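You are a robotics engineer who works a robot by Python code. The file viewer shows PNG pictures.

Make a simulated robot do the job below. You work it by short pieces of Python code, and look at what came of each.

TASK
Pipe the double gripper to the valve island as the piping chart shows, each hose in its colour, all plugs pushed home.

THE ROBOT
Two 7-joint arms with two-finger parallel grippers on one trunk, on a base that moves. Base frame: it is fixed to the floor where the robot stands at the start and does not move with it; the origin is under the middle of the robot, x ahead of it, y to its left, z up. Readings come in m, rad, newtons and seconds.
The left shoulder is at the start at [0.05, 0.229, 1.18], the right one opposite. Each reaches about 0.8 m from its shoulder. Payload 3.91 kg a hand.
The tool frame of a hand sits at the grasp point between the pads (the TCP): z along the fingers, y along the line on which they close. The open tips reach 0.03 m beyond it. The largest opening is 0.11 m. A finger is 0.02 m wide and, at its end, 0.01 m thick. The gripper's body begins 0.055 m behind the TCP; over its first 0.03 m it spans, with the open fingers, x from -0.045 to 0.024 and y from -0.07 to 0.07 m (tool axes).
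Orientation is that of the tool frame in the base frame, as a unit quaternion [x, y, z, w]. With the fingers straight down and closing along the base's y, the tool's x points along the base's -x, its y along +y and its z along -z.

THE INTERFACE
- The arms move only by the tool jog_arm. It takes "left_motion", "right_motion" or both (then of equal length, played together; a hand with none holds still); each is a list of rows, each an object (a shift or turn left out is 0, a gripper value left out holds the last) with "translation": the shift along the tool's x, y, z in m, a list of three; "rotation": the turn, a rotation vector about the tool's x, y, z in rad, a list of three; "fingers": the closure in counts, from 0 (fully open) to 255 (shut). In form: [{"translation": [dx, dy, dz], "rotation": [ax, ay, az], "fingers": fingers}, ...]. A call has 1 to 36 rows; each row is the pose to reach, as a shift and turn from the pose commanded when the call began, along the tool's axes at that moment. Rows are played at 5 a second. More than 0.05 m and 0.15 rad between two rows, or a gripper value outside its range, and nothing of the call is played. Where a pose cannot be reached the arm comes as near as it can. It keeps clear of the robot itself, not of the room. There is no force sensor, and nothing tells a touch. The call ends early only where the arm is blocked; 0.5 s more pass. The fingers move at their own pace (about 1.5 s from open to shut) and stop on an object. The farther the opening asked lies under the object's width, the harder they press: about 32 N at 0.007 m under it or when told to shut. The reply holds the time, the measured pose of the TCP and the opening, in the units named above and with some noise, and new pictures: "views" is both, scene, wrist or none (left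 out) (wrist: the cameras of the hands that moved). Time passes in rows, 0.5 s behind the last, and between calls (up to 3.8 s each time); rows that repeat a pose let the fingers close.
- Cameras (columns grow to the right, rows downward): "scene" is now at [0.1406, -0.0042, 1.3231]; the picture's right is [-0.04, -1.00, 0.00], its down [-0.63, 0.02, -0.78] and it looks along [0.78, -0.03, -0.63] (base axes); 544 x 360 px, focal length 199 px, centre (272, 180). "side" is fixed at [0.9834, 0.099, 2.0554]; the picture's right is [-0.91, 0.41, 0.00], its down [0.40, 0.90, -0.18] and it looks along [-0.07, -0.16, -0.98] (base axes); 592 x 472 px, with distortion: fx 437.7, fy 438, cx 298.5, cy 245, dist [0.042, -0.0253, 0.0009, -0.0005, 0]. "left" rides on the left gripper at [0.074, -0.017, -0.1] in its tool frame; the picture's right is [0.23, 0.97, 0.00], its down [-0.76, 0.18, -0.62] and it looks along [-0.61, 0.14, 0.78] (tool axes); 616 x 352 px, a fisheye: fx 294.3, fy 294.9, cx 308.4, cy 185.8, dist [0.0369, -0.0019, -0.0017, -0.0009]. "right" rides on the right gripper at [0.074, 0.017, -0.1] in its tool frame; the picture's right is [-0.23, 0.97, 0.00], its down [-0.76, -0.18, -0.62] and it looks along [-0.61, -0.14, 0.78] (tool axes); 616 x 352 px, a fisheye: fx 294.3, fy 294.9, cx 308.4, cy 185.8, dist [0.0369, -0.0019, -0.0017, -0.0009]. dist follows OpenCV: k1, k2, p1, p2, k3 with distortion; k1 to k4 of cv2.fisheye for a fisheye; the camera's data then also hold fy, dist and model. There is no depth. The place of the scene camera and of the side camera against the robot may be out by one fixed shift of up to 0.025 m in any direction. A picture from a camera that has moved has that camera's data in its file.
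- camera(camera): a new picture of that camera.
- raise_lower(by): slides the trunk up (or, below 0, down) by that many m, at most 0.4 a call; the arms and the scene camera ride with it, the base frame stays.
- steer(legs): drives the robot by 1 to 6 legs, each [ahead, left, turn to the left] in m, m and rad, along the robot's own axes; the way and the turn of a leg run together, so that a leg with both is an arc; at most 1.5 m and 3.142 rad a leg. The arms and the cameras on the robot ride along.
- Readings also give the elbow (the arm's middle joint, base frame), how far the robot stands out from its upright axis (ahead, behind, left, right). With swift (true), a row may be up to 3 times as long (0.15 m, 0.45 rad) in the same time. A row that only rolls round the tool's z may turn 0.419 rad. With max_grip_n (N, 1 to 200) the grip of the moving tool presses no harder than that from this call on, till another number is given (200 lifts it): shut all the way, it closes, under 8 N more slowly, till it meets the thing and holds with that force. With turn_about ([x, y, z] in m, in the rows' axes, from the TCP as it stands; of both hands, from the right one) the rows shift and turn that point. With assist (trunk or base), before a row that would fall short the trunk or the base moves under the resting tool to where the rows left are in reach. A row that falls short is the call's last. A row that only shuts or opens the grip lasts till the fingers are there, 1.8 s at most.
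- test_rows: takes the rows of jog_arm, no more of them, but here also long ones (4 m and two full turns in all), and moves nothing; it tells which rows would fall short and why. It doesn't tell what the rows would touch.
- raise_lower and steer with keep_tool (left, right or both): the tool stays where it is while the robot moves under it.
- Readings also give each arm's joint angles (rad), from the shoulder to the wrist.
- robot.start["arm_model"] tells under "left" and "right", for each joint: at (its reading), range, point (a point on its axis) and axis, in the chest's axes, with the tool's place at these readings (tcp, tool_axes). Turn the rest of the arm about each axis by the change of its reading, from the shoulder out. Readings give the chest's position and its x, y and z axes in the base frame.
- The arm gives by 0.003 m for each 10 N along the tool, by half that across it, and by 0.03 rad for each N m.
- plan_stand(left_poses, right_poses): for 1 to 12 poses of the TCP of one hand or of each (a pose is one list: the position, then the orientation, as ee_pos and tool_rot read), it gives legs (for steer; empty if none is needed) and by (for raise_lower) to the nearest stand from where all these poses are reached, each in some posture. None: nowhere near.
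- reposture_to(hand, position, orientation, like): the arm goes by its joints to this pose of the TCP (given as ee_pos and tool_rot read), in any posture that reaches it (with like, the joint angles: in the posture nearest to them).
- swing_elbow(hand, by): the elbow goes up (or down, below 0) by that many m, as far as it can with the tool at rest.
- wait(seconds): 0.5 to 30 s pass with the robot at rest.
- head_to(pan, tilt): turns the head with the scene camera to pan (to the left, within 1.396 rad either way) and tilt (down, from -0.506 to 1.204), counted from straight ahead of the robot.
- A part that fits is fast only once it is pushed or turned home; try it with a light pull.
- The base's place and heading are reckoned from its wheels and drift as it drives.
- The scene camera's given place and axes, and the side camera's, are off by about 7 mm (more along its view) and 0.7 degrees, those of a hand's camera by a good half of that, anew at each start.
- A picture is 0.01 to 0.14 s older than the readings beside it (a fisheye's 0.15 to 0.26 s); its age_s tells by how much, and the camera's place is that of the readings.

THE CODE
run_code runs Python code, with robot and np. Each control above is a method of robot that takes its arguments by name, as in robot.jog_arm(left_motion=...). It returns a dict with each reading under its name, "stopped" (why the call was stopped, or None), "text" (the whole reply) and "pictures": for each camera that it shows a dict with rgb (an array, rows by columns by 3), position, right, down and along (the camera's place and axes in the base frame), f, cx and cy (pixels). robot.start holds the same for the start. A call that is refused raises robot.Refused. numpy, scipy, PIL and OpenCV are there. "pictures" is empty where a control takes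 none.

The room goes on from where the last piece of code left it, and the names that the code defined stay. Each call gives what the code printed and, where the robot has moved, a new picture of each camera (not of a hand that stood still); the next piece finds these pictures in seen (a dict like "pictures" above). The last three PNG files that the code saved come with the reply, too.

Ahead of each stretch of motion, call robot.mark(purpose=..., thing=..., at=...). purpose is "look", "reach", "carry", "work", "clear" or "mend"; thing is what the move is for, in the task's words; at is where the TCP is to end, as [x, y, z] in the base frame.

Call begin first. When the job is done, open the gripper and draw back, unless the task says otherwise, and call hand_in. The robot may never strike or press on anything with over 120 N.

Request:
begin()

```text
The code runs in /workdir/runs/start0.
t: 0.0
left_ee_pos: [0.4266, 0.2146, 1.1344]
left_tool_rot: [-0.001, 1.0, -0.001, -0.001]
left_opening: 0.1099
left_joint angles: [1.768, 0.845, -1.354, 1.826, 1.801, -1.885, 1.033]
left_elbow: [0.2639, 0.4475, 1.2306]
right_ee_pos: [0.3727, -0.1885, 1.1426]
right_tool_rot: [0.0, 1.0, 0.0, 0.001]
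right_opening: 0.11
right_joint angles: [1.618, 0.808, -1.094, 2.021, -1.3, 2.011, -1.861]
right_elbow: [0.2779, -0.4417, 1.201]
trunk travel left (down, up): [-0.4, 0.103]
robot x, y, heading: [-0.001, -0.0002, 0.004]
stands out: [0.474, 0.295, 0.515, 0.509]
chest position: [0.0, 0.0017, 1.1802]
chest axes: [[1.0, 0.0, 0.0], [0.0, 1.0, 0.0], [0.0, 0.0, 1.0]]
head pan, tilt: [-0.038, 0.682]
at 0 s; pictures: scene, right, left, side
```

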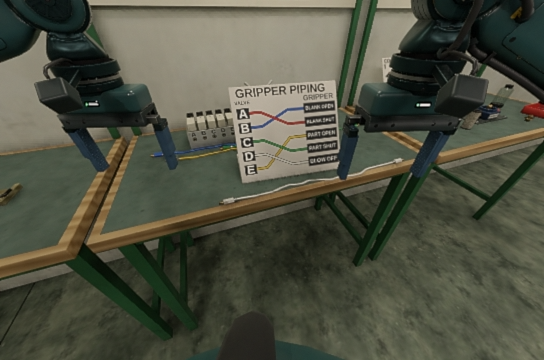

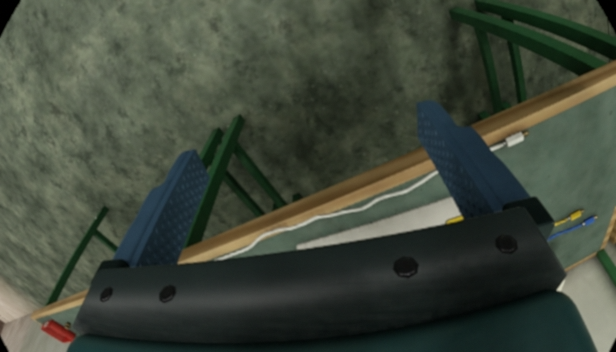

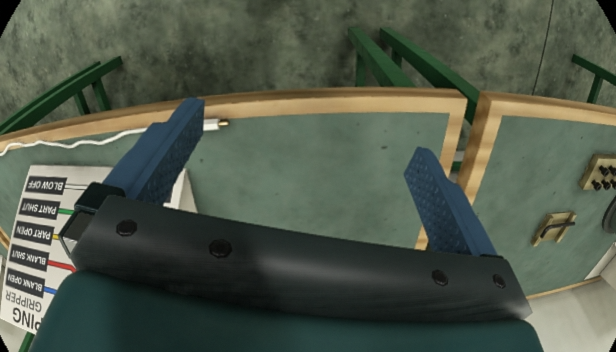

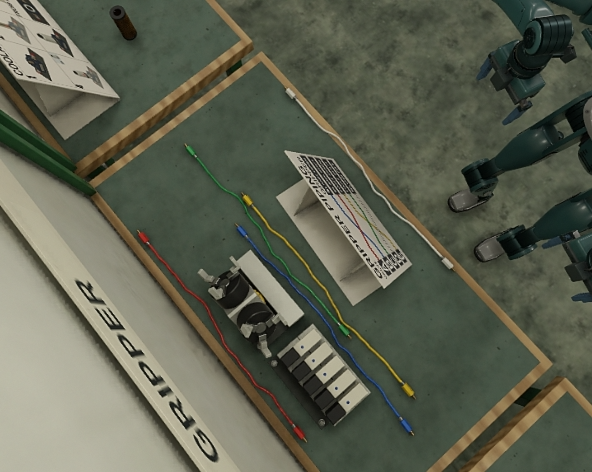

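```python
import numpy as np, cv2, json
from PIL import Image
print(robot.start.keys())
print(robot.start['text'])
print(json.dumps(robot.start['arm_model'], default=str))
P=robot.start['pictures']
for k,v in P.items():
    print(k, {kk:vv for kk,vv in v.items() if kk!='rgb'}, v['rgb'].shape)
def crop(pic,x0,y0,x1,y1,s,name):
    im=pic['rgb'] if isinstance(pic,dict) else pic
    c=im[y0:y1,x0:x1]
    c=cv2.resize(np.ascontiguousarray(c),None,fx=s,fy=s,interpolation=cv2.INTER_CUBIC)
    Image.fromarray(c).save(name)
crop(P['scene'],140,60,420,220,5,'a.png')
crop(P['side'],120,70,480,460,3,'b.png')
```

```text
dict_keys(['stopped', 'text', 't', 'left_ee_pos', 'left_tool_rot', 'left_opening', 'left_joint angles', 'left_elbow', 'right_ee_pos', 'right_tool_rot', 'right_opening', 'right_joint angles', 'right_elbow', 'trunk travel left (down, up)', 'robot x, y, heading', 'stands out', 'chest position', 'chest axes', 'head pan, tilt', 'pictures', 'arm_model'])
t: 0.0
left_ee_pos: [0.4266, 0.2146, 1.1344]
left_tool_rot: [-0.001, 1.0, -0.001, -0.001]
left_opening: 0.1099
left_joint angles: [1.768, 0.845, -1.354, 1.826, 1.801, -1.885, 1.033]
left_elbow: [0.2639, 0.4475, 1.2306]
right_ee_pos: [0.3727, -0.1885, 1.1426]
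right_tool_rot: [0.0, 1.0, 0.0, 0.001]
right_opening: 0.11
right_joint angles: [1.618, 0.808, -1.094, 2.021, -1.3, 2.011, -1.861]
right_elbow: [0.2779, -0.4417, 1.201]
trunk travel left (down, up): [-0.4, 0.103]
robot x, y, heading: [-0.001, -0.0002, 0.004]
stands out: [0.474, 0.295, 0.515, 0.509]
chest position: [0.0, 0.0017, 1.1802]
chest axes: [[1.0, 0.0, 0.0], [0.0, 1.0, 0.0], [0.0, 0.0, 1.0]]
head pan, tilt: [-0.038, 0.682]
{"left": {"at": [1.76819, 0.84509, -1.35472, 1.82649, 1.80066, -1.88513, 1.03358], "range": [[-1.15192, 2.96706], [-0.40143, 2.56563], [-2.56563, 2.56563], [0.03491, 2.51327], [-2.86234, 2.86234], [-2.00713, 2.00713], [-3.00197, 3.00197]], "point": [[0.05, 0.1646, 0.0], [0.05, 0.229, 0.0], [0.1105, 0.2986, 0.0121], [0.2652, 0.4479, 0.0474], [0.3281, 0.3807, 0.0814], [0.4276, 0.2142, 0.1444], [0.4276, 0.2142, 0.0894]], "axis": [[0.0, -1.0, 0.0], [-0.1961, 0.0, 0.9806], [-0.6508, -0.748, -0.1301], [0.3487, -0.1422, -0.9264], [-0.4879, 0.8163, -0.309], [-0.8586, -0.5127, 0.0015], [0.0013, 0.0006, 1.0]], "slides": [false, false, false, false, false, false, false], "tcp": [0.4274, 0.2141, -0.0456], "tool_axes": [[-1.0, -0.0011, 0.0013], [-0.0011, 1.0, -0.0006], [-0.0013, -0.0006, -1.0]]}, "right": {"at": [1.61757, 0.80721, -1.09397, 2.02057, -1.30079, 2.00992, -1.85982], "range": [[-1.15192, 2.96706], [-0.40143, 2.56563], [-2.56563, 2.56563], [0.03491, 2.51327], [-2.86234, 2.86234], [-2.00713, 2.00713], [-3.00197, 3.00197]], "point": [[0.05, -0.1646, 0.0], [0.05, -0.229, 0.0], [0.1142, -0.2962, 0.003], [0.2765, -0.4407, 0.0198], [0.3191, -0.3651, 0.0655], [0.3717, -0.1881, 0.1524], [0.3717, -0.1881, 0.0974]], "axis": [[0.0, -1.0, 0.0], [0.0468, 0.0, -0.9989], [0.6907, -0.7224, 0.0324], [-0.3728, -0.3173, 0.872], [0.2578, 0.8673, 0.4258], [-0.9585, 0.2849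, -0.0001], [0.0003, 0.0006, -1.0]], "slides": [false, false, false, false, false, false, false], "tcp": [0.3717, -0.188, -0.0376], "tool_axes": [[-1.0, -0.0001, -0.0003], [-0.0001, 1.0, 0.0006], [0.0003, 0.0006, -1.0]]}}
scene {'position': array([ 0.1406, -0.0042,  1.3231]), 'right': array([-0.0378, -0.9993,  0.    ]), 'down': array([-0.6298,  0.0238, -0.7764]), 'along': array([ 0.7759, -0.0293, -0.6302]), 'f': 198.7, 'cx': 272.0, 'cy': 180.0, 'age_s': 0.037} (360, 544, 3)
right {'position': array([ 0.2967, -0.1711,  1.244 ]), 'right': array([2.262e-01, 9.741e-01, 5.000e-04]), 'down': array([ 0.7616, -0.1771,  0.6233]), 'along': array([ 0.6073, -0.1407, -0.782 ]), 'f': 294.3, 'cx': 308.4, 'cy': 185.8, 'fy': 294.9, 'dist': array([ 0.0369, -0.0019, -0.0017, -0.0009]), 'model': 'fisheye', 'age_s': 0.215} (352, 616, 3)
left {'position': array([0.3529, 0.1975, 1.2345]), 'right': array([-0.2279,  0.9737, -0.0012]), 'down': array([0.7624, 0.1792, 0.6218]), 'along': array([ 0.6057,  0.1408, -0.7832]), 'f': 294.3, 'cx': 308.4, 'cy': 185.8, 'fy': 294.9, 'dist': array([ 0.0369, -0.0019, -0.0017, -0.0009]), 'model': 'fisheye', 'age_s': 0.233} (352, 616, 3)
side {'position': array([0.9834, 0.099 , 2.0554]), 'right': array([-0.9128,  0.4084,  0.    ]), 'down': array([ 0.4017,  0.8978, -0.1806]), 'along': array([-0.0738, -0.1649, -0.9836]), 'f': 437.7, 'cx': 298.5, 'cy': 245.0, 'fy': 438.0, 'dist': array([ 0.042 , -0.0253,  0.0009, -0.0005,  0.    ]), 'model': 'radial', 'age_s': 0.053} (472, 592, 3)
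at 0 s; pictures: a.png, b.png
```

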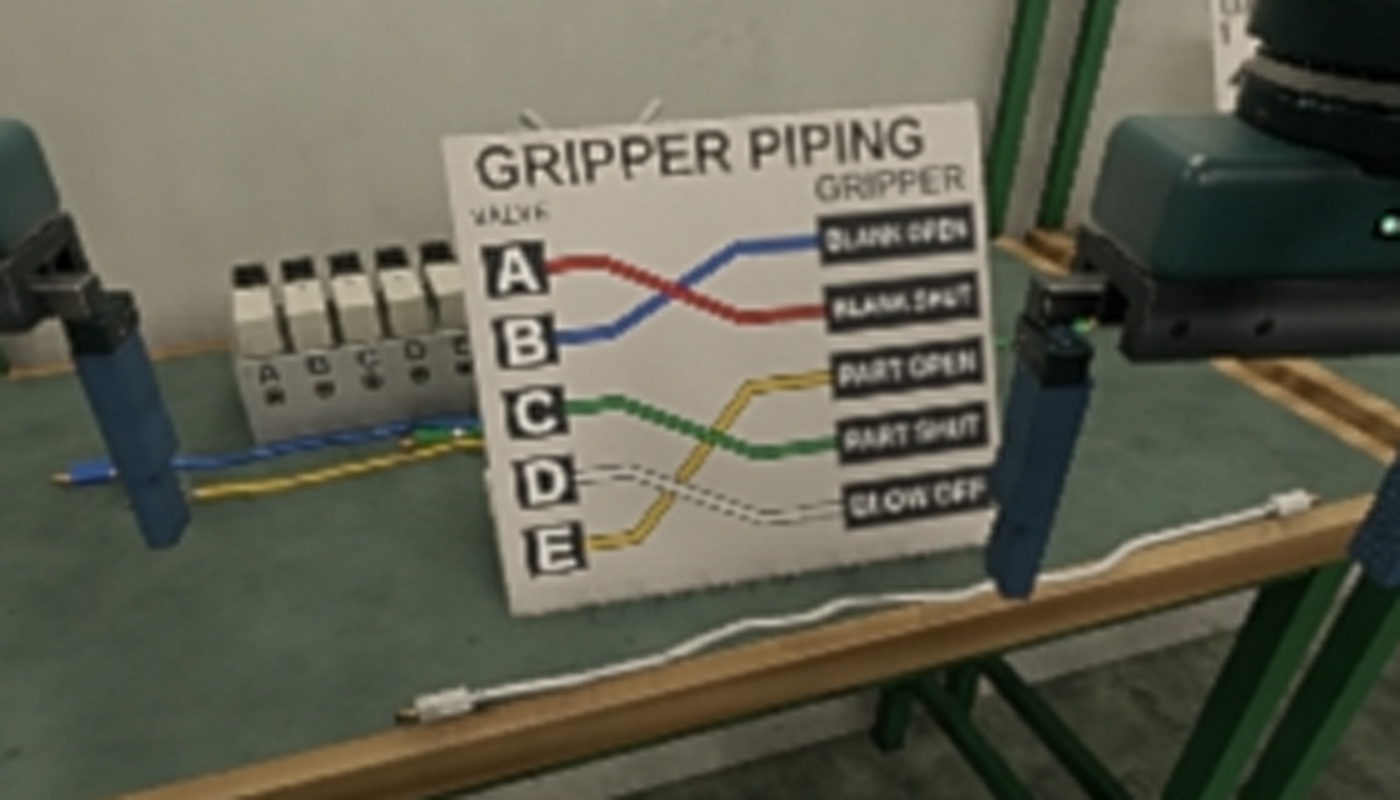

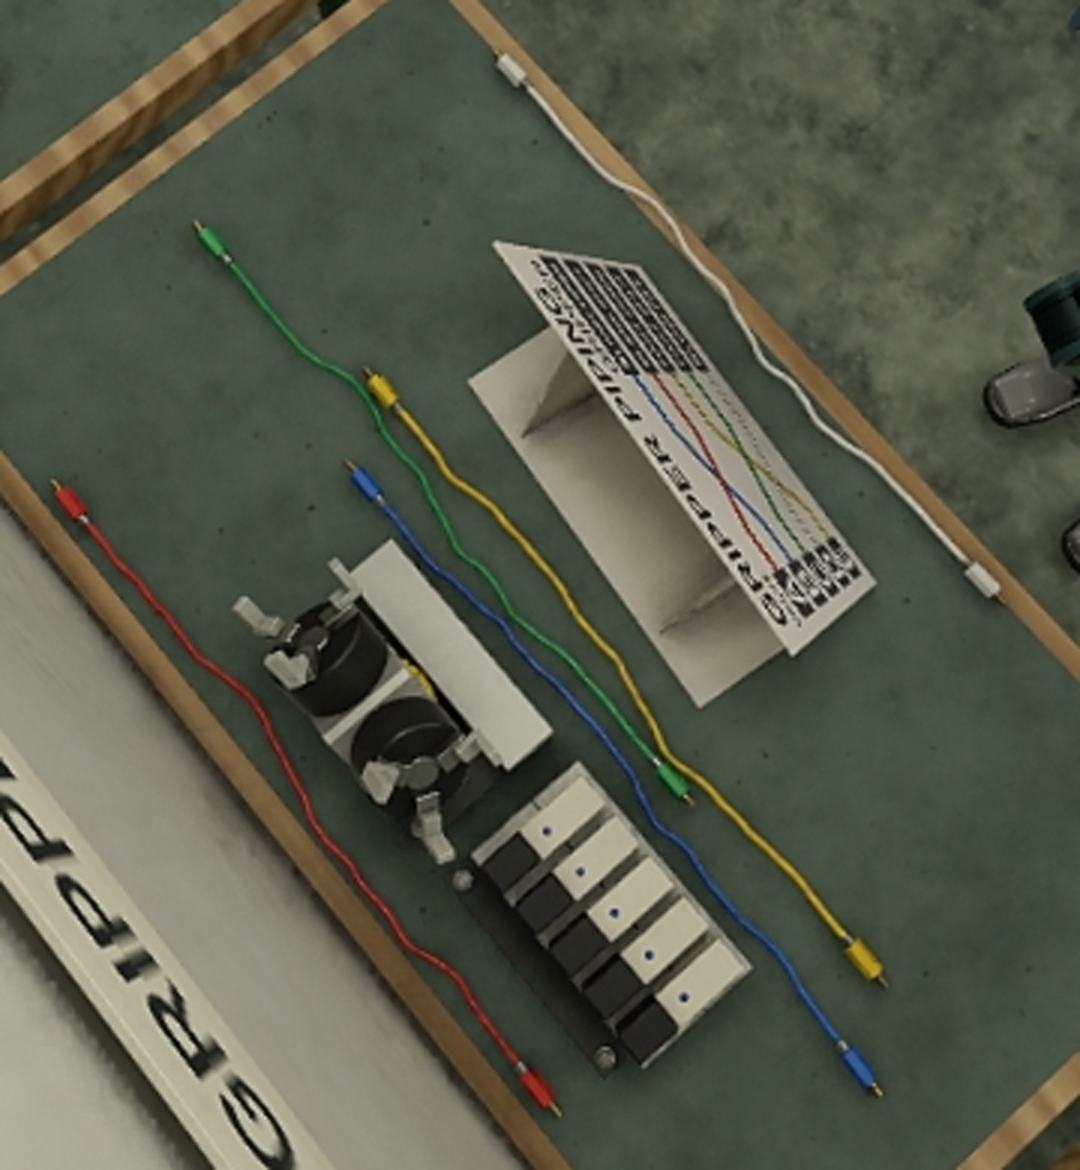

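```python
from scipy.spatial.transform import Rotation as Rot
from scipy.optimize import least_squares
np.set_printoptions(precision=4,suppress=True,linewidth=160)
def Kof(p):
    return np.array([[p['f'],0,p['cx']],[0,p.get('fy',p['f']),p['cy']],[0,0,1.]])
def Rof(p):
    R=np.array([p['right'],p['down'],p['along']],float).T
    u,_,vt=np.linalg.svd(R); return u@vt
def ray(p,uv):
    uv=np.array(uv,float).reshape(-1,1,2)
    K=Kof(p); m=p.get('model')
    if m=='fisheye': n=cv2.fisheye.undistortPoints(uv,K,np.array(p['dist'],float)).reshape(-1,2)
    elif m=='radial': n=cv2.undistortPoints(uv,K,np.array(p['dist'],float)).reshape(-1,2)
    else: n=(uv.reshape(-1,2)-[p['cx'],p['cy']])/p['f']
    d=np.c_[n,np.ones(len(n))]@Rof(p).T
    d/=np.linalg.norm(d,axis=1)[:,None]
    return d[0] if len(d)==1 else d
def proj(p,X):
    X=np.array(X,float).reshape(-1,3)
    c=(X-p['position'])@Rof(p)
    K=Kof(p); m=p.get('model')
    if m=='fisheye':
        r=np.hypot(c[:,0],c[:,1]); th=np.arctan2(r,c[:,2]); k=p['dist']
        td=th*(1+k[0]*th**2+k[1]*th**4+k[2]*th**6+k[3]*th**8)
        s=td/np.maximum(r,1e-12)
        uv=np.c_[K[0,0]*c[:,0]*s+K[0,2],K[1,1]*c[:,1]*s+K[1,2]]
    elif m=='radial':
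        uv=cv2.projectPoints(c,np.zeros(3),np.zeros(3),K,np.array(p['dist'],float))[0].reshape(-1,2)
    else: uv=c[:,:2]/c[:,2:]*p['f']+[p['cx'],p['cy']]
    return uv[0] if len(uv)==1 else uv
def onz(p,uv,z):
    d=ray(p,uv); o=np.array(p['position'])
    if d.ndim==1: return o+d*(z-o[2])/d[2]
    return o+d*((z-o[2])/d[:,2])[:,None]
def tri(obs):
    A=np.zeros((3,3)); b=np.zeros(3)
    for p,uv in obs:
        d=ray(p,uv); M=np.eye(3)-np.outer(d,d); A+=M; b+=M@p['position']
    X=np.linalg.solve(A,b)
    return X,[np.round(proj(p,X)-uv,1) for p,uv in obs]
def zoom(pic,x0,y0,x1,y1,s,name,pts=None,grid=10):
    im=pic['rgb'] if isinstance(pic,dict) else pic
    x0=max(0,int(x0));y0=max(0,int(y0));x1=min(im.shape[1],int(x1));y1=min(im.shape[0],int(y1))
    c=cv2.resize(np.ascontiguousarray(im[y0:y1,x0:x1]),None,fx=s,fy=s,interpolation=cv2.INTER_CUBIC)
    if grid:
        for x in range((x0//grid+1)*grid,x1,grid):
            X=int((x-x0+.5)*s); cv2.line(c,(X,0),(X,8),(255,255,0),1); cv2.putText(c,str(x),(X-12,20),0,0.38,(255,255,0),1)
        for y in range((y0//grid+1)*grid,y1,grid):
            Y=int((y-y0+.5)*s); cv2.line(c,(0,Y),(8,Y),(255,255,0),1); cv2.putText(c,str(y),(10,Y+4),0,0.38,(255,255,0),1)
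    if pts is not None:
        for q in np.array(pts).reshape(-1,2):
            cv2.drawMarker(c,(int((q[0]-x0+.5)*s),int((q[1]-y0+.5)*s)),(255,0,255),cv2.MARKER_CROSS,9,1)
    Image.fromarray(c).save(name)
S=P['scene'];D=P['side'];L=P['left'];Rr=P['right']
# white plug left tip, right tip; chart corners; blue tip
print(tri([(S,(219.5,202.8)),(D,(454.5,270.5)),(L,(229,124)),(Rr,(528,135))]))
print(tri([(S,(219.5,202.8)),(D,(454.5,270.5))]))
print(tri([(L,(229,124)),(Rr,(528,135))]))
print(tri([(S,(403.5,159.3)),(D,(285,87))]))
print('chart TL',tri([(S,(228.5,87)),(D,(384,288))]))
print('chart TR',tri([(S,(334.8,80)),(D,(284.5,150))]))
print('chart BL',tri([(S,(242,182.5)),(D,(412,264.5))]))
print('blue tip',tri([(S,(150.5,155.5)),(D,(414,435.5))]))
```

```text
(array([0.5475, 0.1333, 0.8975]), [array([0.1, 3.7]), array([-0.6, -1. ]), array([-1.8,  6.2]), array([3.2, 0.9])])
(array([0.5518, 0.1343, 0.9084]), [array([-0.6,  0.1]), array([-0.4, -0.5])])
(array([0.5467, 0.1325, 0.8887]), [array([-0.8,  2.5]), array([-0. , -2.2])])
(array([ 0.7478, -0.5207,  0.9148]), [array([ 0.3, -0.1]), array([0. , 0.4])])
chart TL (array([0.7936, 0.1025, 1.1616]), [array([ 0.4, -0. ]), array([0.3, 0.5])])
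chart TR (array([ 0.8606, -0.2468,  1.1652]), [array([ 1.5, -0.6]), array([0.4, 2.3])])
chart BL (array([0.6449, 0.0759, 0.9059]), [array([-0.2,  0. ]), array([-0.1, -0.2])])
blue tip (array([0.8324, 0.4545, 0.9014]), [array([-0.5, -0. ]), array([-0.6, -0.5])])
at 0 s; pictures: none, as the robot has not moved
```

```python
def topmap(p,z,xr,yr,res,name,step=0.05):
    xs=np.arange(xr[1],xr[0],-res); ys=np.arange(yr[1],yr[0],-res)
    X,Y=np.meshgrid(xs,ys,indexing='ij')
    uv=proj(p,np.c_[X.ravel(),Y.ravel(),np.full(X.size,z)]).reshape(len(xs),len(ys),2).astype(np.float32)
    im=cv2.remap(p['rgb'],uv[...,0],uv[...,1],cv2.INTER_CUBIC)
    for x in np.arange(np.ceil(xr[0]/step)*step,xr[1],step):
        r=int((xr[1]-x)/res); cv2.line(im,(0,r),(10,r),(255,255,0),1); cv2.putText(im,'%.2f'%x,(12,r+4),0,0.4,(255,255,0),1)
    for y in np.arange(np.ceil(yr[0]/step)*step,yr[1],step):
        c=int((yr[1]-y)/res); cv2.line(im,(c,0),(c,10),(255,255,0),1); cv2.putText(im,'%.2f'%y,(c-16,22),0,0.4,(255,255,0),1)
    Image.fromarray(im).save(name); return im
topmap(D,0.90,(0.4,1.35),(-0.7,0.65),0.001,'a.png');
zoom(D,185,235,385,440,6,'b.png')
zoom(S,140,95,250,175,12,'c.png')
```

```text
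at 0 s; pictures: a.png, b.png, c.png
```

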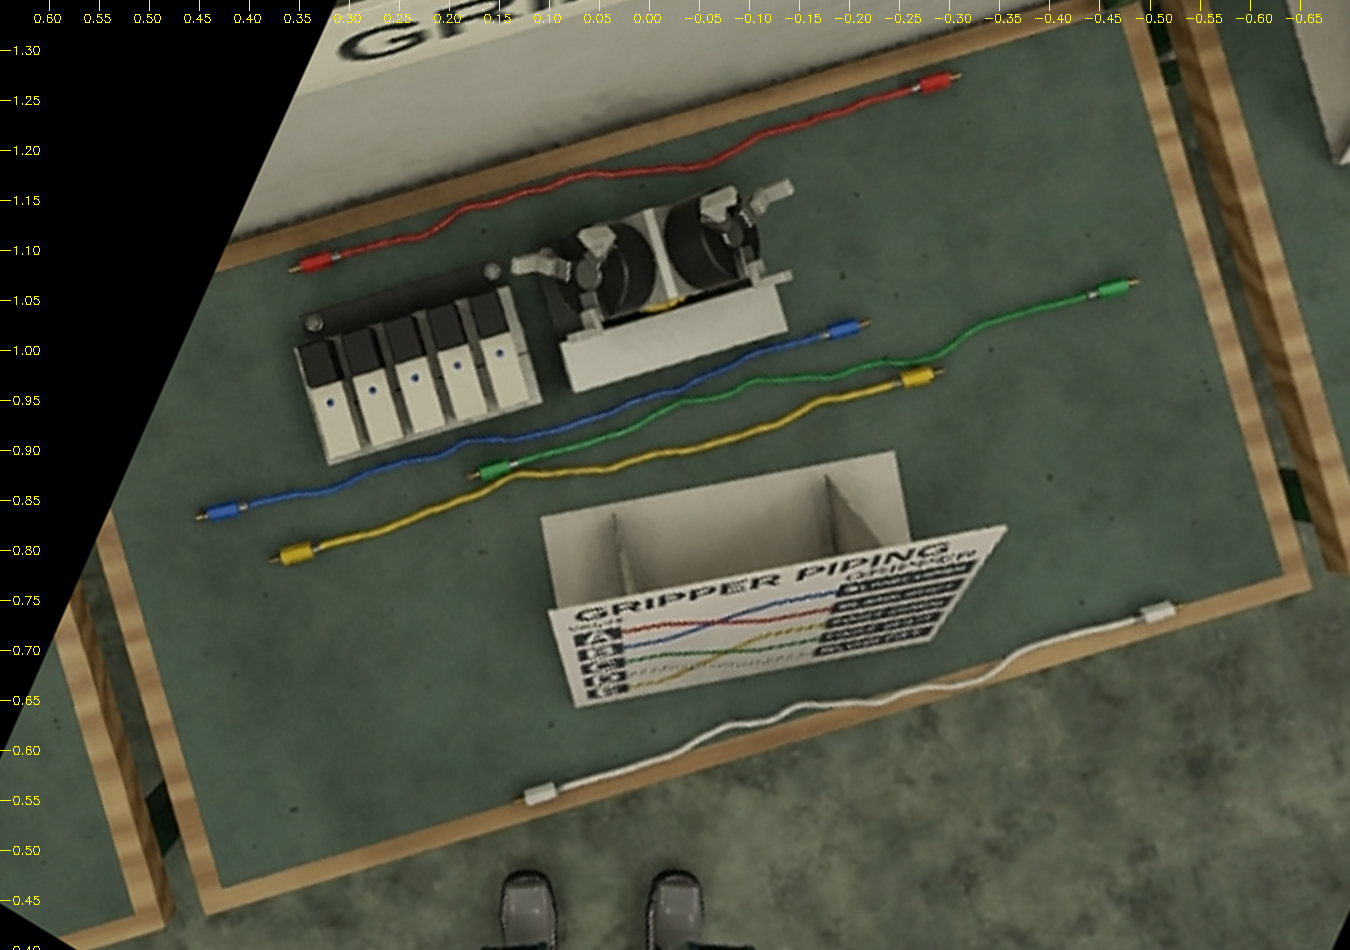

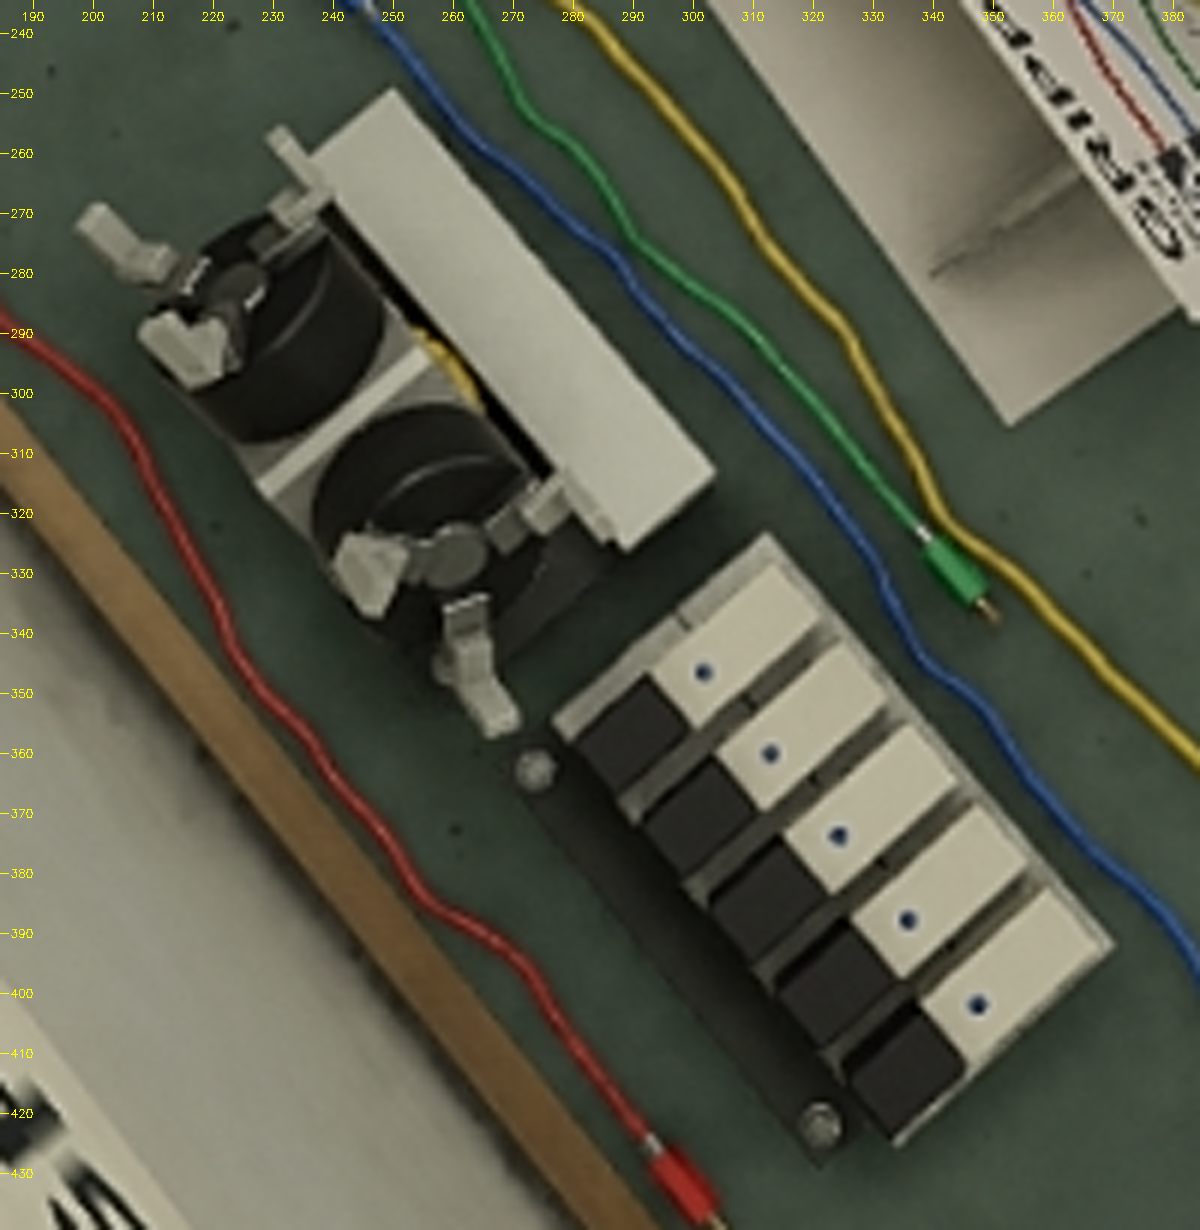

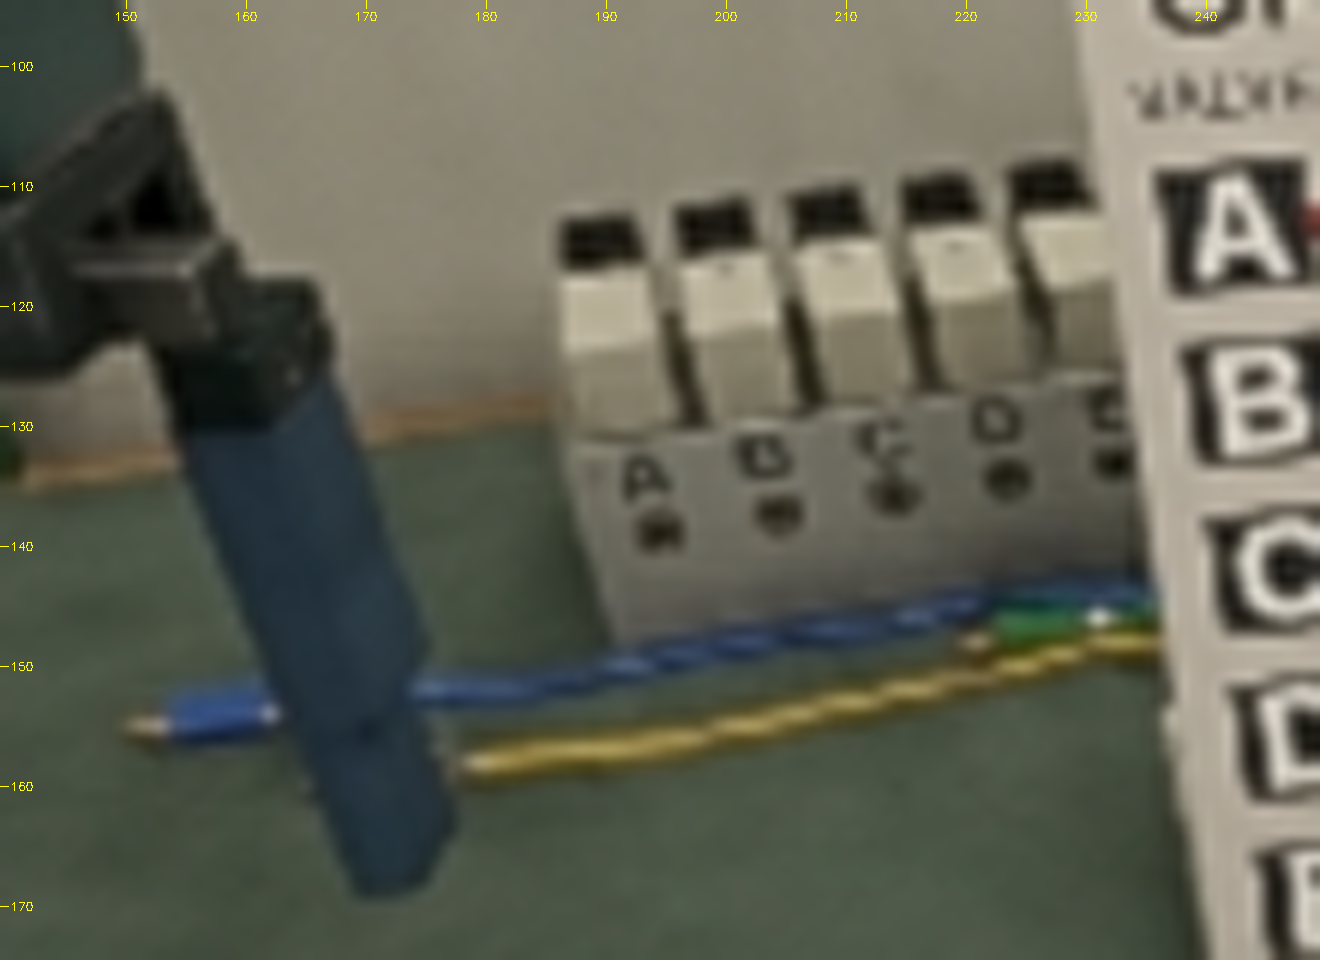

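```python
zoom(D,420,0,592,330,4,'a.png',grid=20)
zoom(S,0,0,200,190,6,'b.png',grid=20)
zoom(S,330,0,544,190,6,'c.png',grid=20)
print([m for m in dir(robot) if not m.startswith('_')])
```

```text
['Refused', 'start']
at 0 s; pictures: a.png, b.png, c.png
```

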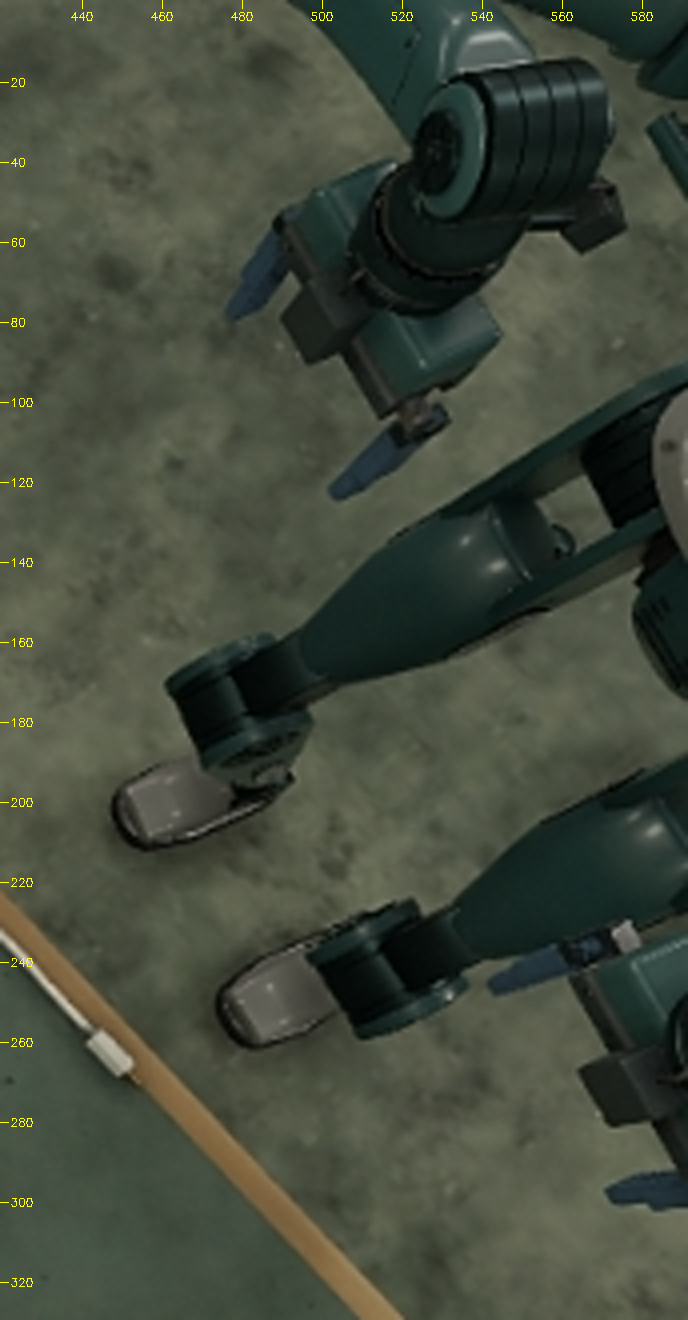

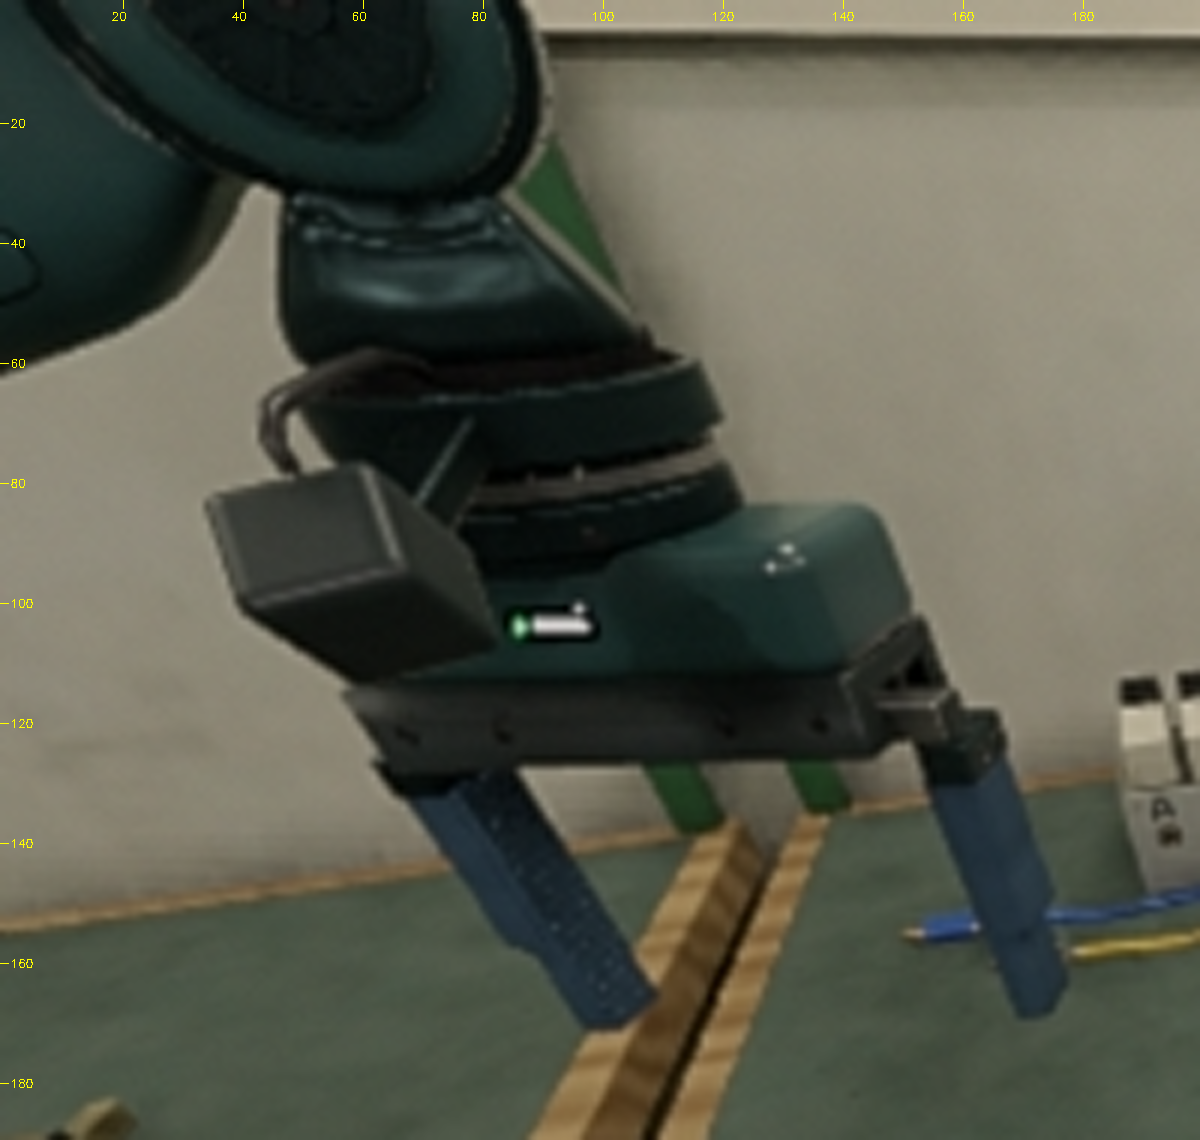

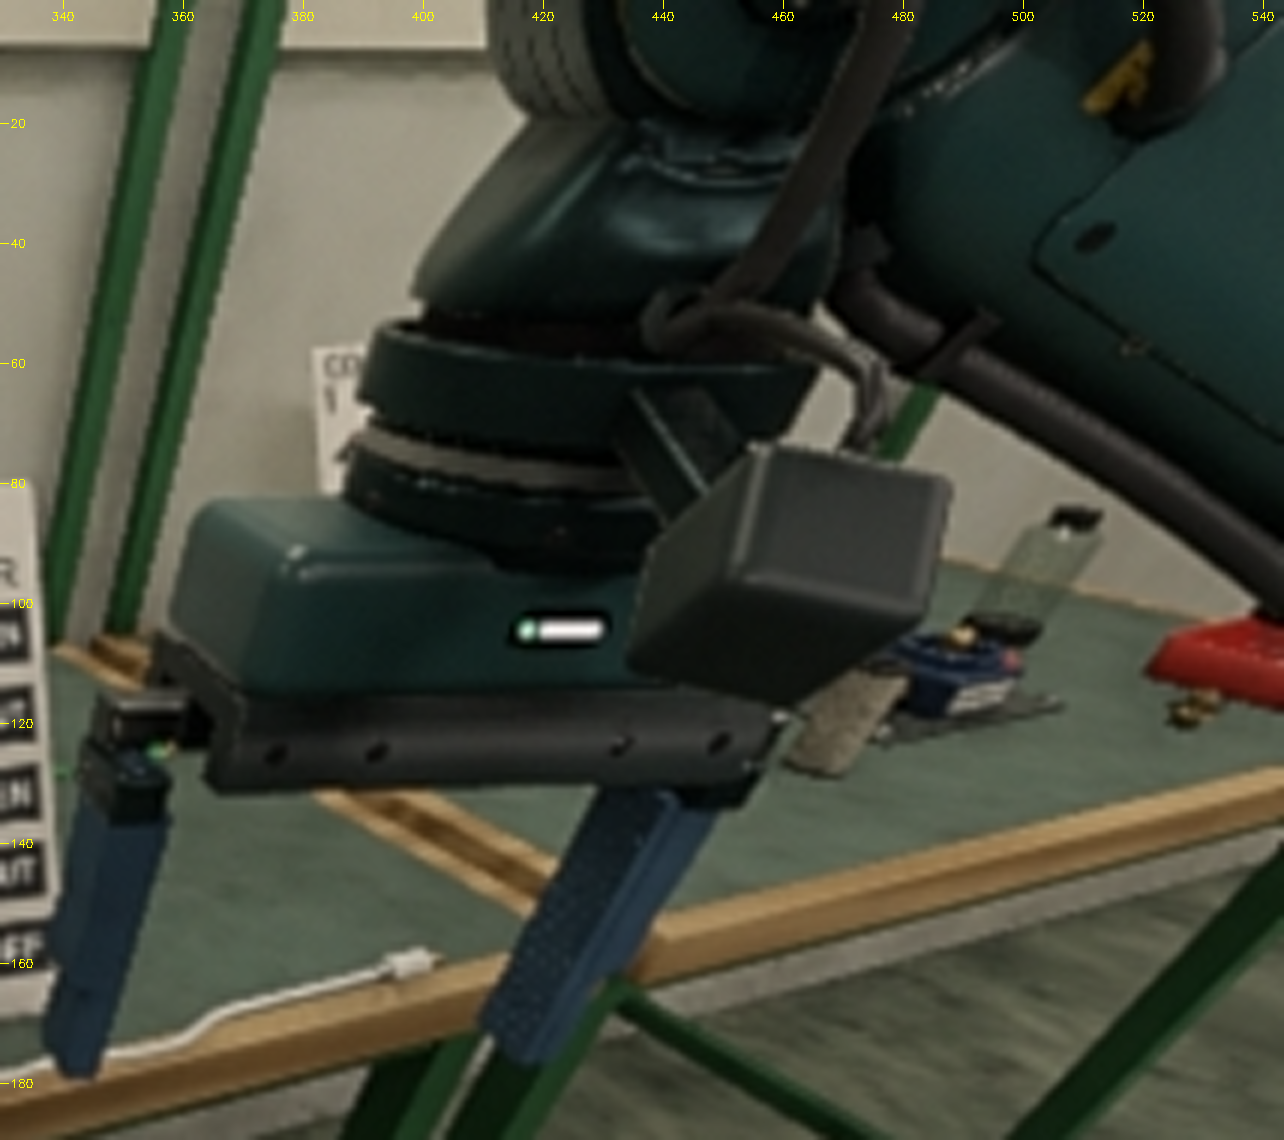

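```python
TH=np.radians(16.5)
RT=Rot.from_euler('z',TH).as_matrix()
def toT(X): return np.array(X)@RT
def toB(X): return np.array(X)@RT.T
print('valve top FL',[toT(tri([(S,(186.2,131.2)),(D,(370,391.5))])[0]),tri([(S,(186.2,131.2)),(D,(370,391.5))])[1]])
X,e=tri([(S,(186.5,123.6)),(D,(366.5,391.5))]);print('valveA top FL',toT(X),e)
X,e=tri([(S,(200,117)),(D,(335.8,388))]);print('dot B',toT(X),e)
X,e=tri([(S,(209.5,116)),(D,(324.2,373.8))]);print('dot C',toT(X),e)
X,e=tri([(S,(219,115)),(D,(312.8,360))]);print('dot D',toT(X),e)
X,e=tri([(S,(271.5,79.8)),(D,(199,271))]);print('jaw R',toT(X),e)
X,e=tri([(S,(245.5,82)),(D,(269,355))]);print('jaw L',toT(X),e)
def onu(p,uv,u):
    d=toT(ray(p,uv));o=toT(p['position']); return o+d*(u-o[0])/d[0]
for n,uv in zip('ABCDE',[(194.5,138.8),(204.4,137.3),(214,135.9),(223.4,134.5),(232.3,133.2)]): print(n,onu(S,uv,0.943))
print('bottom',onu(S,(190.5,148),0.943))
for n,uv in [('FL',(370,391.5)),('FR',(312.2,323.3)),('gFL',(303.8,313.2)),('gFR',(249.8,249.2)),('gBL',(289,326.2)),('gBR',(236,260.5))]:
    print(n,toT(onz(D,uv,0.985)))
for n,uv in [('edge1',(262,52)),('edge2',(552,363)),('back1',(90,195)),('back2',(300,466))]:
    print(n,toT(onz(D,uv,0.895)))
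for n,uv in [('toe',(448,203)),('toe2',(474,251))]: print(n,onz(D,uv,0.03))
AM=robot.start['arm_model']
def fk(side,q,full=False):
    m=AM[side]; R=np.eye(3); t=np.zeros(3); pts=[];axs=[]
    for i in range(7):
        a=np.array(m['axis'][i]);a=a/np.linalg.norm(a);p=np.array(m['point'][i])
        pts.append(R@p+t); axs.append(R@a)
        Ri=Rot.from_rotvec(a*(q[i]-m['at'][i])).as_matrix()
        t=R@(p-Ri@p)+t; R=R@Ri
    A=np.array(m['tool_axes']).T; u,_,vt=np.linalg.svd(A);A=u@vt
    P_=R@np.array(m['tcp'])+t
    return (P_,R@A,np.array(pts),np.array(axs)) if full else (P_,R@A)
for s in ['left','right']:
    print(fk(s,np.zeros(7),True))
```

```text
valve top FL [array([0.9419, 0.0422, 0.9746]), [array([0.5, 0. ]), array([0.6, 0.6])]]
valveA top FL [0.9487 0.0326 1.0021] [array([0.9, 0. ]), array([1. , 1.1])]
dot B [ 0.9972 -0.0203  1.0041] [array([0.5, 0. ]), array([0.6, 0.7])]
dot C [ 0.997  -0.0599  1.0036] [array([0.8, 0. ]), array([0.8, 1.1])]
dot D [ 0.997  -0.0998  1.0031] [array([ 0.8, -0. ]), array([0.9, 1.2])]
jaw R [ 1.0656 -0.385   1.1126] [array([ 6. , -1.4]), array([ 5.4, 11.7])]
jaw L [ 1.051  -0.2056  1.1136] [array([-6.5,  0. ]), array([ -6.1, -11.9])]
A [0.943  0.0212 0.9372]
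B [ 0.943  -0.0186  0.9376]
C [ 0.943  -0.058   0.9377]
D [ 0.943  -0.0975  0.9379]
E [ 0.943  -0.1358  0.938 ]
bottom [0.943  0.0465 0.8985]
FL [0.9422 0.0381 0.985 ]
FR [ 0.9425 -0.167   0.985 ]
gFL [ 0.9422 -0.1983  0.985 ]
gFR [ 0.9417 -0.4042  0.985 ]
gBL [ 0.9892 -0.1981  0.985 ]
gBR [ 0.9854 -0.4045  0.985 ]
edge1 [ 0.5411 -0.8489  0.895 ]
edge2 [0.5415 0.3034 0.895 ]
back1 [ 1.1738 -0.8218  0.895 ]
back2 [1.1866 0.0729 0.895 ]
toe [ 0.0975 -0.1353  0.03  ]
toe2 [0.0952 0.1197 0.03  ]
(array([ 0.0499,  0.2291, -0.8   ]), array([[-1.    ,  0.0001, -0.0001],
       [ 0.0001,  1.    ,  0.0002],
       [ 0.0001,  0.0002, -1.    ]]), array([[ 0.05  ,  0.1646,  0.    ],
       [ 0.05  ,  0.229 ,  0.    ],
       [ 0.05  ,  0.229 , -0.093 ],
       [ 0.07  ,  0.229 , -0.31  ],
       [ 0.05  ,  0.229 , -0.406 ],
       [ 0.0499,  0.229 , -0.61  ],
       [ 0.0499,  0.2291, -0.665 ]]), array([[ 0.    , -1.    ,  0.    ],
       [ 1.    ,  0.    , -0.    ],
       [ 0.0001,  0.    ,  1.    ],
       [-0.0001, -1.    , -0.    ],
       [ 0.0001, -0.0001,  1.    ],
       [-0.0001, -1.    , -0.0001],
       [ 0.0001, -0.0002,  1.    ]]))
(array([ 0.05  , -0.2291, -0.8001]), array([[-1.    ,  0.0001,  0.0001],
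       [ 0.0001,  1.    , -0.0001],
       [-0.0001, -0.0001, -1.    ]]), array([[ 0.05  , -0.1646,  0.    ],
       [ 0.05  , -0.229 ,  0.    ],
       [ 0.05  , -0.229 , -0.093 ],
       [ 0.07  , -0.2291, -0.31  ],
       [ 0.05  , -0.229 , -0.406 ],
       [ 0.05  , -0.2291, -0.6101],
       [ 0.05  , -0.2291, -0.6651]]), array([[ 0.    , -1.    ,  0.    ],
       [-1.    ,  0.    , -0.    ],
       [ 0.0001, -0.0001, -1.    ],
       [ 0.    , -1.    ,  0.0001],
       [ 0.    , -0.0001, -1.    ],
       [-0.0001, -1.    ,  0.0001],
       [ 0.0001, -0.0001, -1.    ]]))
at 0 s; pictures: none, as the robot has not moved
```

```python
def ony(p,uv,y):
    d=ray(p,uv);o=np.array(p['position']); return o+d*(y-o[1])/d[1]
for n,uv in [('ankle',(480,175)),('shin',(540,140)),('knee',(584,112)),('kneefront',(560,105))]:
    print(n,[onz(D,uv,z) for z in (0.1,0.3,0.5,0.7)])
# own chest seen from head camera
for uv in [(255,313),(255,335),(190,358),(335,345),(290,343)]:
    print(uv,[onz(S,uv,z) for z in (1.25,1.1,0.9,0.5)])
zoom(S,170,290,370,360,6,'a.png',grid=20)
# wall
print('floor-wall', toT(onz(S,(385,213),0.0)), toT(onz(S,(100,272),0.0)), toT(onz(S,(440,188),0.0)))
zoom(D,0,90,330,472,3,'b.png',grid=20)
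```

```text
ankle [array([-0.0687, -0.1862,  0.1   ]), array([ 0.0389, -0.1571,  0.3   ]), array([ 0.1465, -0.1279,  0.5   ]), array([ 0.2541, -0.0987,  0.7   ])]
shin [array([-0.4044, -0.2234,  0.1   ]), array([-0.2625, -0.1904,  0.3   ]), array([-0.1205, -0.1574,  0.5   ]), array([ 0.0214, -0.1245,  0.7   ])]
knee [array([-0.6619, -0.2614,  0.1   ]), array([-0.4936, -0.2246,  0.3   ]), array([-0.3253, -0.1877,  0.5   ]), array([-0.157 , -0.1508,  0.7   ])]
kneefront [array([-0.5774, -0.3391,  0.1   ]), array([-0.4178, -0.2943,  0.3   ]), array([-0.2581, -0.2495,  0.5   ]), array([-0.0985, -0.2047,  0.7   ])]
(255, 313) [array([0.1633, 0.0004, 1.25  ]), array([0.21  , 0.0098, 1.1   ]), array([0.2722, 0.0223, 0.9   ]), array([0.3965, 0.0474, 0.5   ])]
(255, 335) [array([0.1576, 0.0002, 1.25  ]), array([0.1926, 0.0093, 1.1   ]), array([0.2391, 0.0214, 0.9   ]), array([0.3323, 0.0456, 0.5   ])]
(190, 358) [array([0.1531, 0.0181, 1.25  ]), array([0.1788, 0.0639, 1.1   ]), array([0.2131, 0.1249, 0.9   ]), array([0.2817, 0.2469, 0.5   ])]
(335, 345) [array([ 0.1544, -0.0229,  1.25  ]), array([ 0.1828, -0.0613,  1.1   ]), array([ 0.2206, -0.1125,  0.9   ]), array([ 0.2961, -0.2149,  0.5   ])]
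(290, 343) [array([ 0.1554, -0.01  ,  1.25  ]), array([ 0.1856, -0.0219,  1.1   ]), array([ 0.226 , -0.0377,  0.9   ]), array([ 0.3068, -0.0694,  0.5   ])]
floor-wall [ 0.9256 -1.3576  0.    ] [1.1178 0.8451 0.    ] [ 1.0156 -2.1269  0.    ]
at 0 s; pictures: a.png, b.png
```

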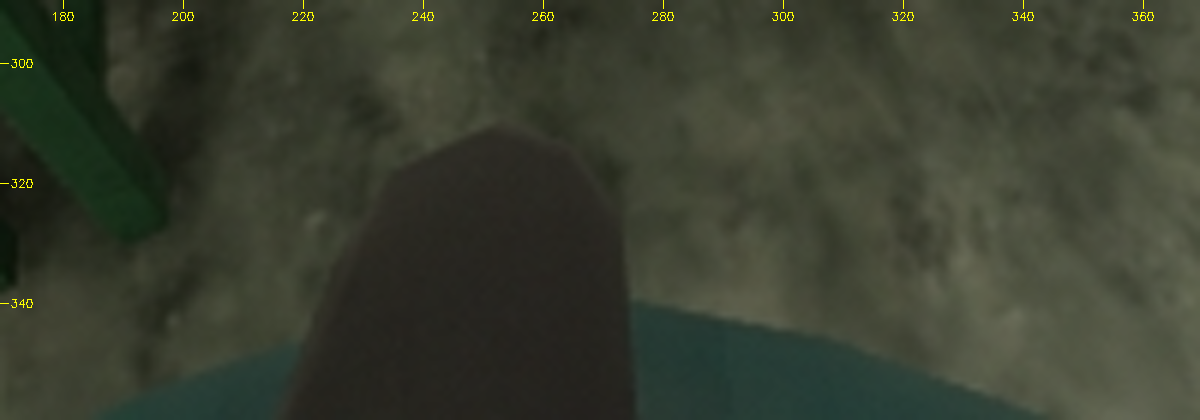

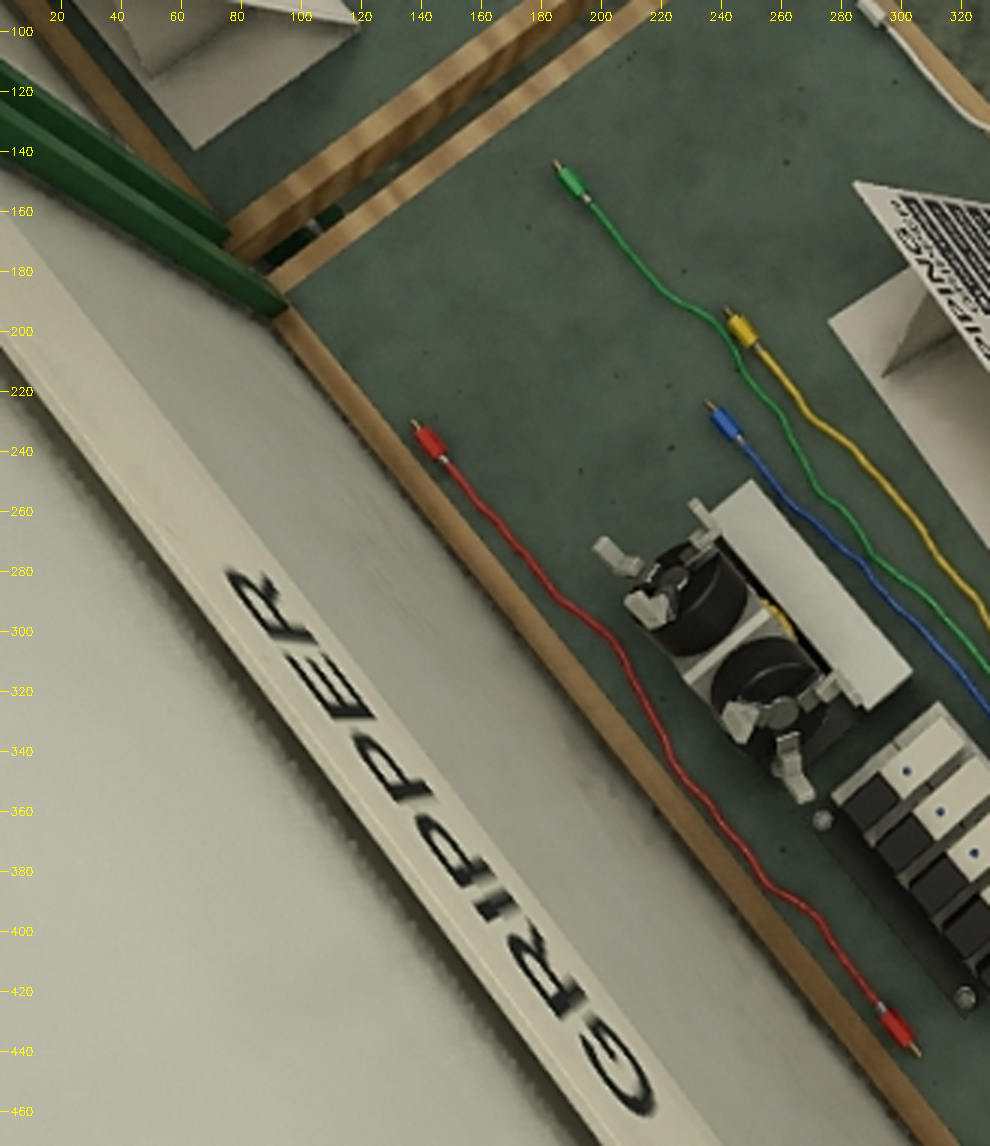

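```python
LOG=[]
state={'r':robot.start}
def keep(r):
    state['r']=r; LOG.append(r); return r
def leg_to(r,u,v,hd):
    x,y,h=r['robot x, y, heading']
    tgt=toB([u,v,0])[:2]; d=tgt-[x,y]
    c,s=np.cos(h),np.sin(h); d=np.array([c*d[0]+s*d[1],-s*d[0]+c*d[1]])
    t=TH+hd-h
    if abs(t)<1e-6: return [float(d[0]),float(d[1]),0.0]
    M=np.array([[np.sin(t),-(1-np.cos(t))],[1-np.cos(t),np.sin(t)]])/t
    a=np.linalg.solve(M,d); return [float(a[0]),float(a[1]),float(t)]
robot.mark(purpose='reach',thing='hoses on the table',at=[float(x) for x in toB([0.70,-0.43,1.245])])
r=keep(robot.raise_lower(by=0.10)); print(r['text'])
lg=leg_to(r,0.335,-0.24,0.0); print(lg)
r=keep(robot.steer(legs=[lg])); print(r['text'])
print(toT(r['robot x, y, heading'][:2]+[0]) if isinstance(r['robot x, y, heading'],list) else toT(np.r_[r['robot x, y, heading'][:2],0]))
```

```text
t: 1.7
left_ee_pos: [0.4284, 0.2129, 1.2333]
left_tool_rot: [-0.001, 1.0, -0.001, -0.001]
left_opening: 0.1099
left_joint angles: [1.772, 0.845, -1.356, 1.826, 1.803, -1.885, 1.035]
left_elbow: [0.2658, 0.4482, 1.3264]
right_ee_pos: [0.3725, -0.1875, 1.2411]
right_tool_rot: [0.0, 1.0, 0.0, 0.001]
right_opening: 0.11
right_joint angles: [1.621, 0.808, -1.098, 2.019, -1.299, 2.009, -1.861]
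right_elbow: [0.2772, -0.4392, 1.2958]
trunk travel left (down, up): [-0.5, 0.003]
robot x, y, heading: [-0.001, -0.0002, 0.004]
stands out: [0.475, 0.295, 0.514, 0.509]
chest position: [0.0002, 0.0002, 1.2789]
chest axes: [[1.0, 0.0, -0.0002], [0.0, 1.0, 0.0], [0.0002, 0.0, 1.0]]
head pan, tilt: [-0.038, 0.682]
[0.36784505557997654, -0.19076582829732808, 0.2839793265790644]
t: 4.4
left_ee_pos: [0.7339, 0.197, 1.2339]
left_tool_rot: [-0.151, 0.989, -0.001, -0.001]
left_opening: 0.1099
left_joint angles: [1.772, 0.843, -1.356, 1.824, 1.803, -1.887, 1.033]
left_elbow: [0.5092, 0.3725, 1.3252]
right_ee_pos: [0.7988, -0.2034, 1.2429]
right_tool_rot: [-0.149, 0.989, 0.0, 0.0]
right_opening: 0.11
right_joint angles: [1.623, 0.806, -1.096, 2.018, -1.297, 2.011, -1.861]
right_elbow: [0.7868, -0.4715, 1.3014]
trunk travel left (down, up): [-0.499, 0.004]
robot x, y, heading: [0.3889, -0.132, 0.3]
stands out: [0.474, 0.295, 0.515, 0.508]
chest position: [0.3881, -0.1333, 1.2789]
chest axes: [[0.9552, 0.2959, 0.0006], [-0.2959, 0.9552, -0.0008], [-0.0008, 0.0005, 1.0]]
head pan, tilt: [-0.038, 0.682]
[ 0.3354 -0.237   0.    ]
at 4 s; pictures: scene, right, left, side
```

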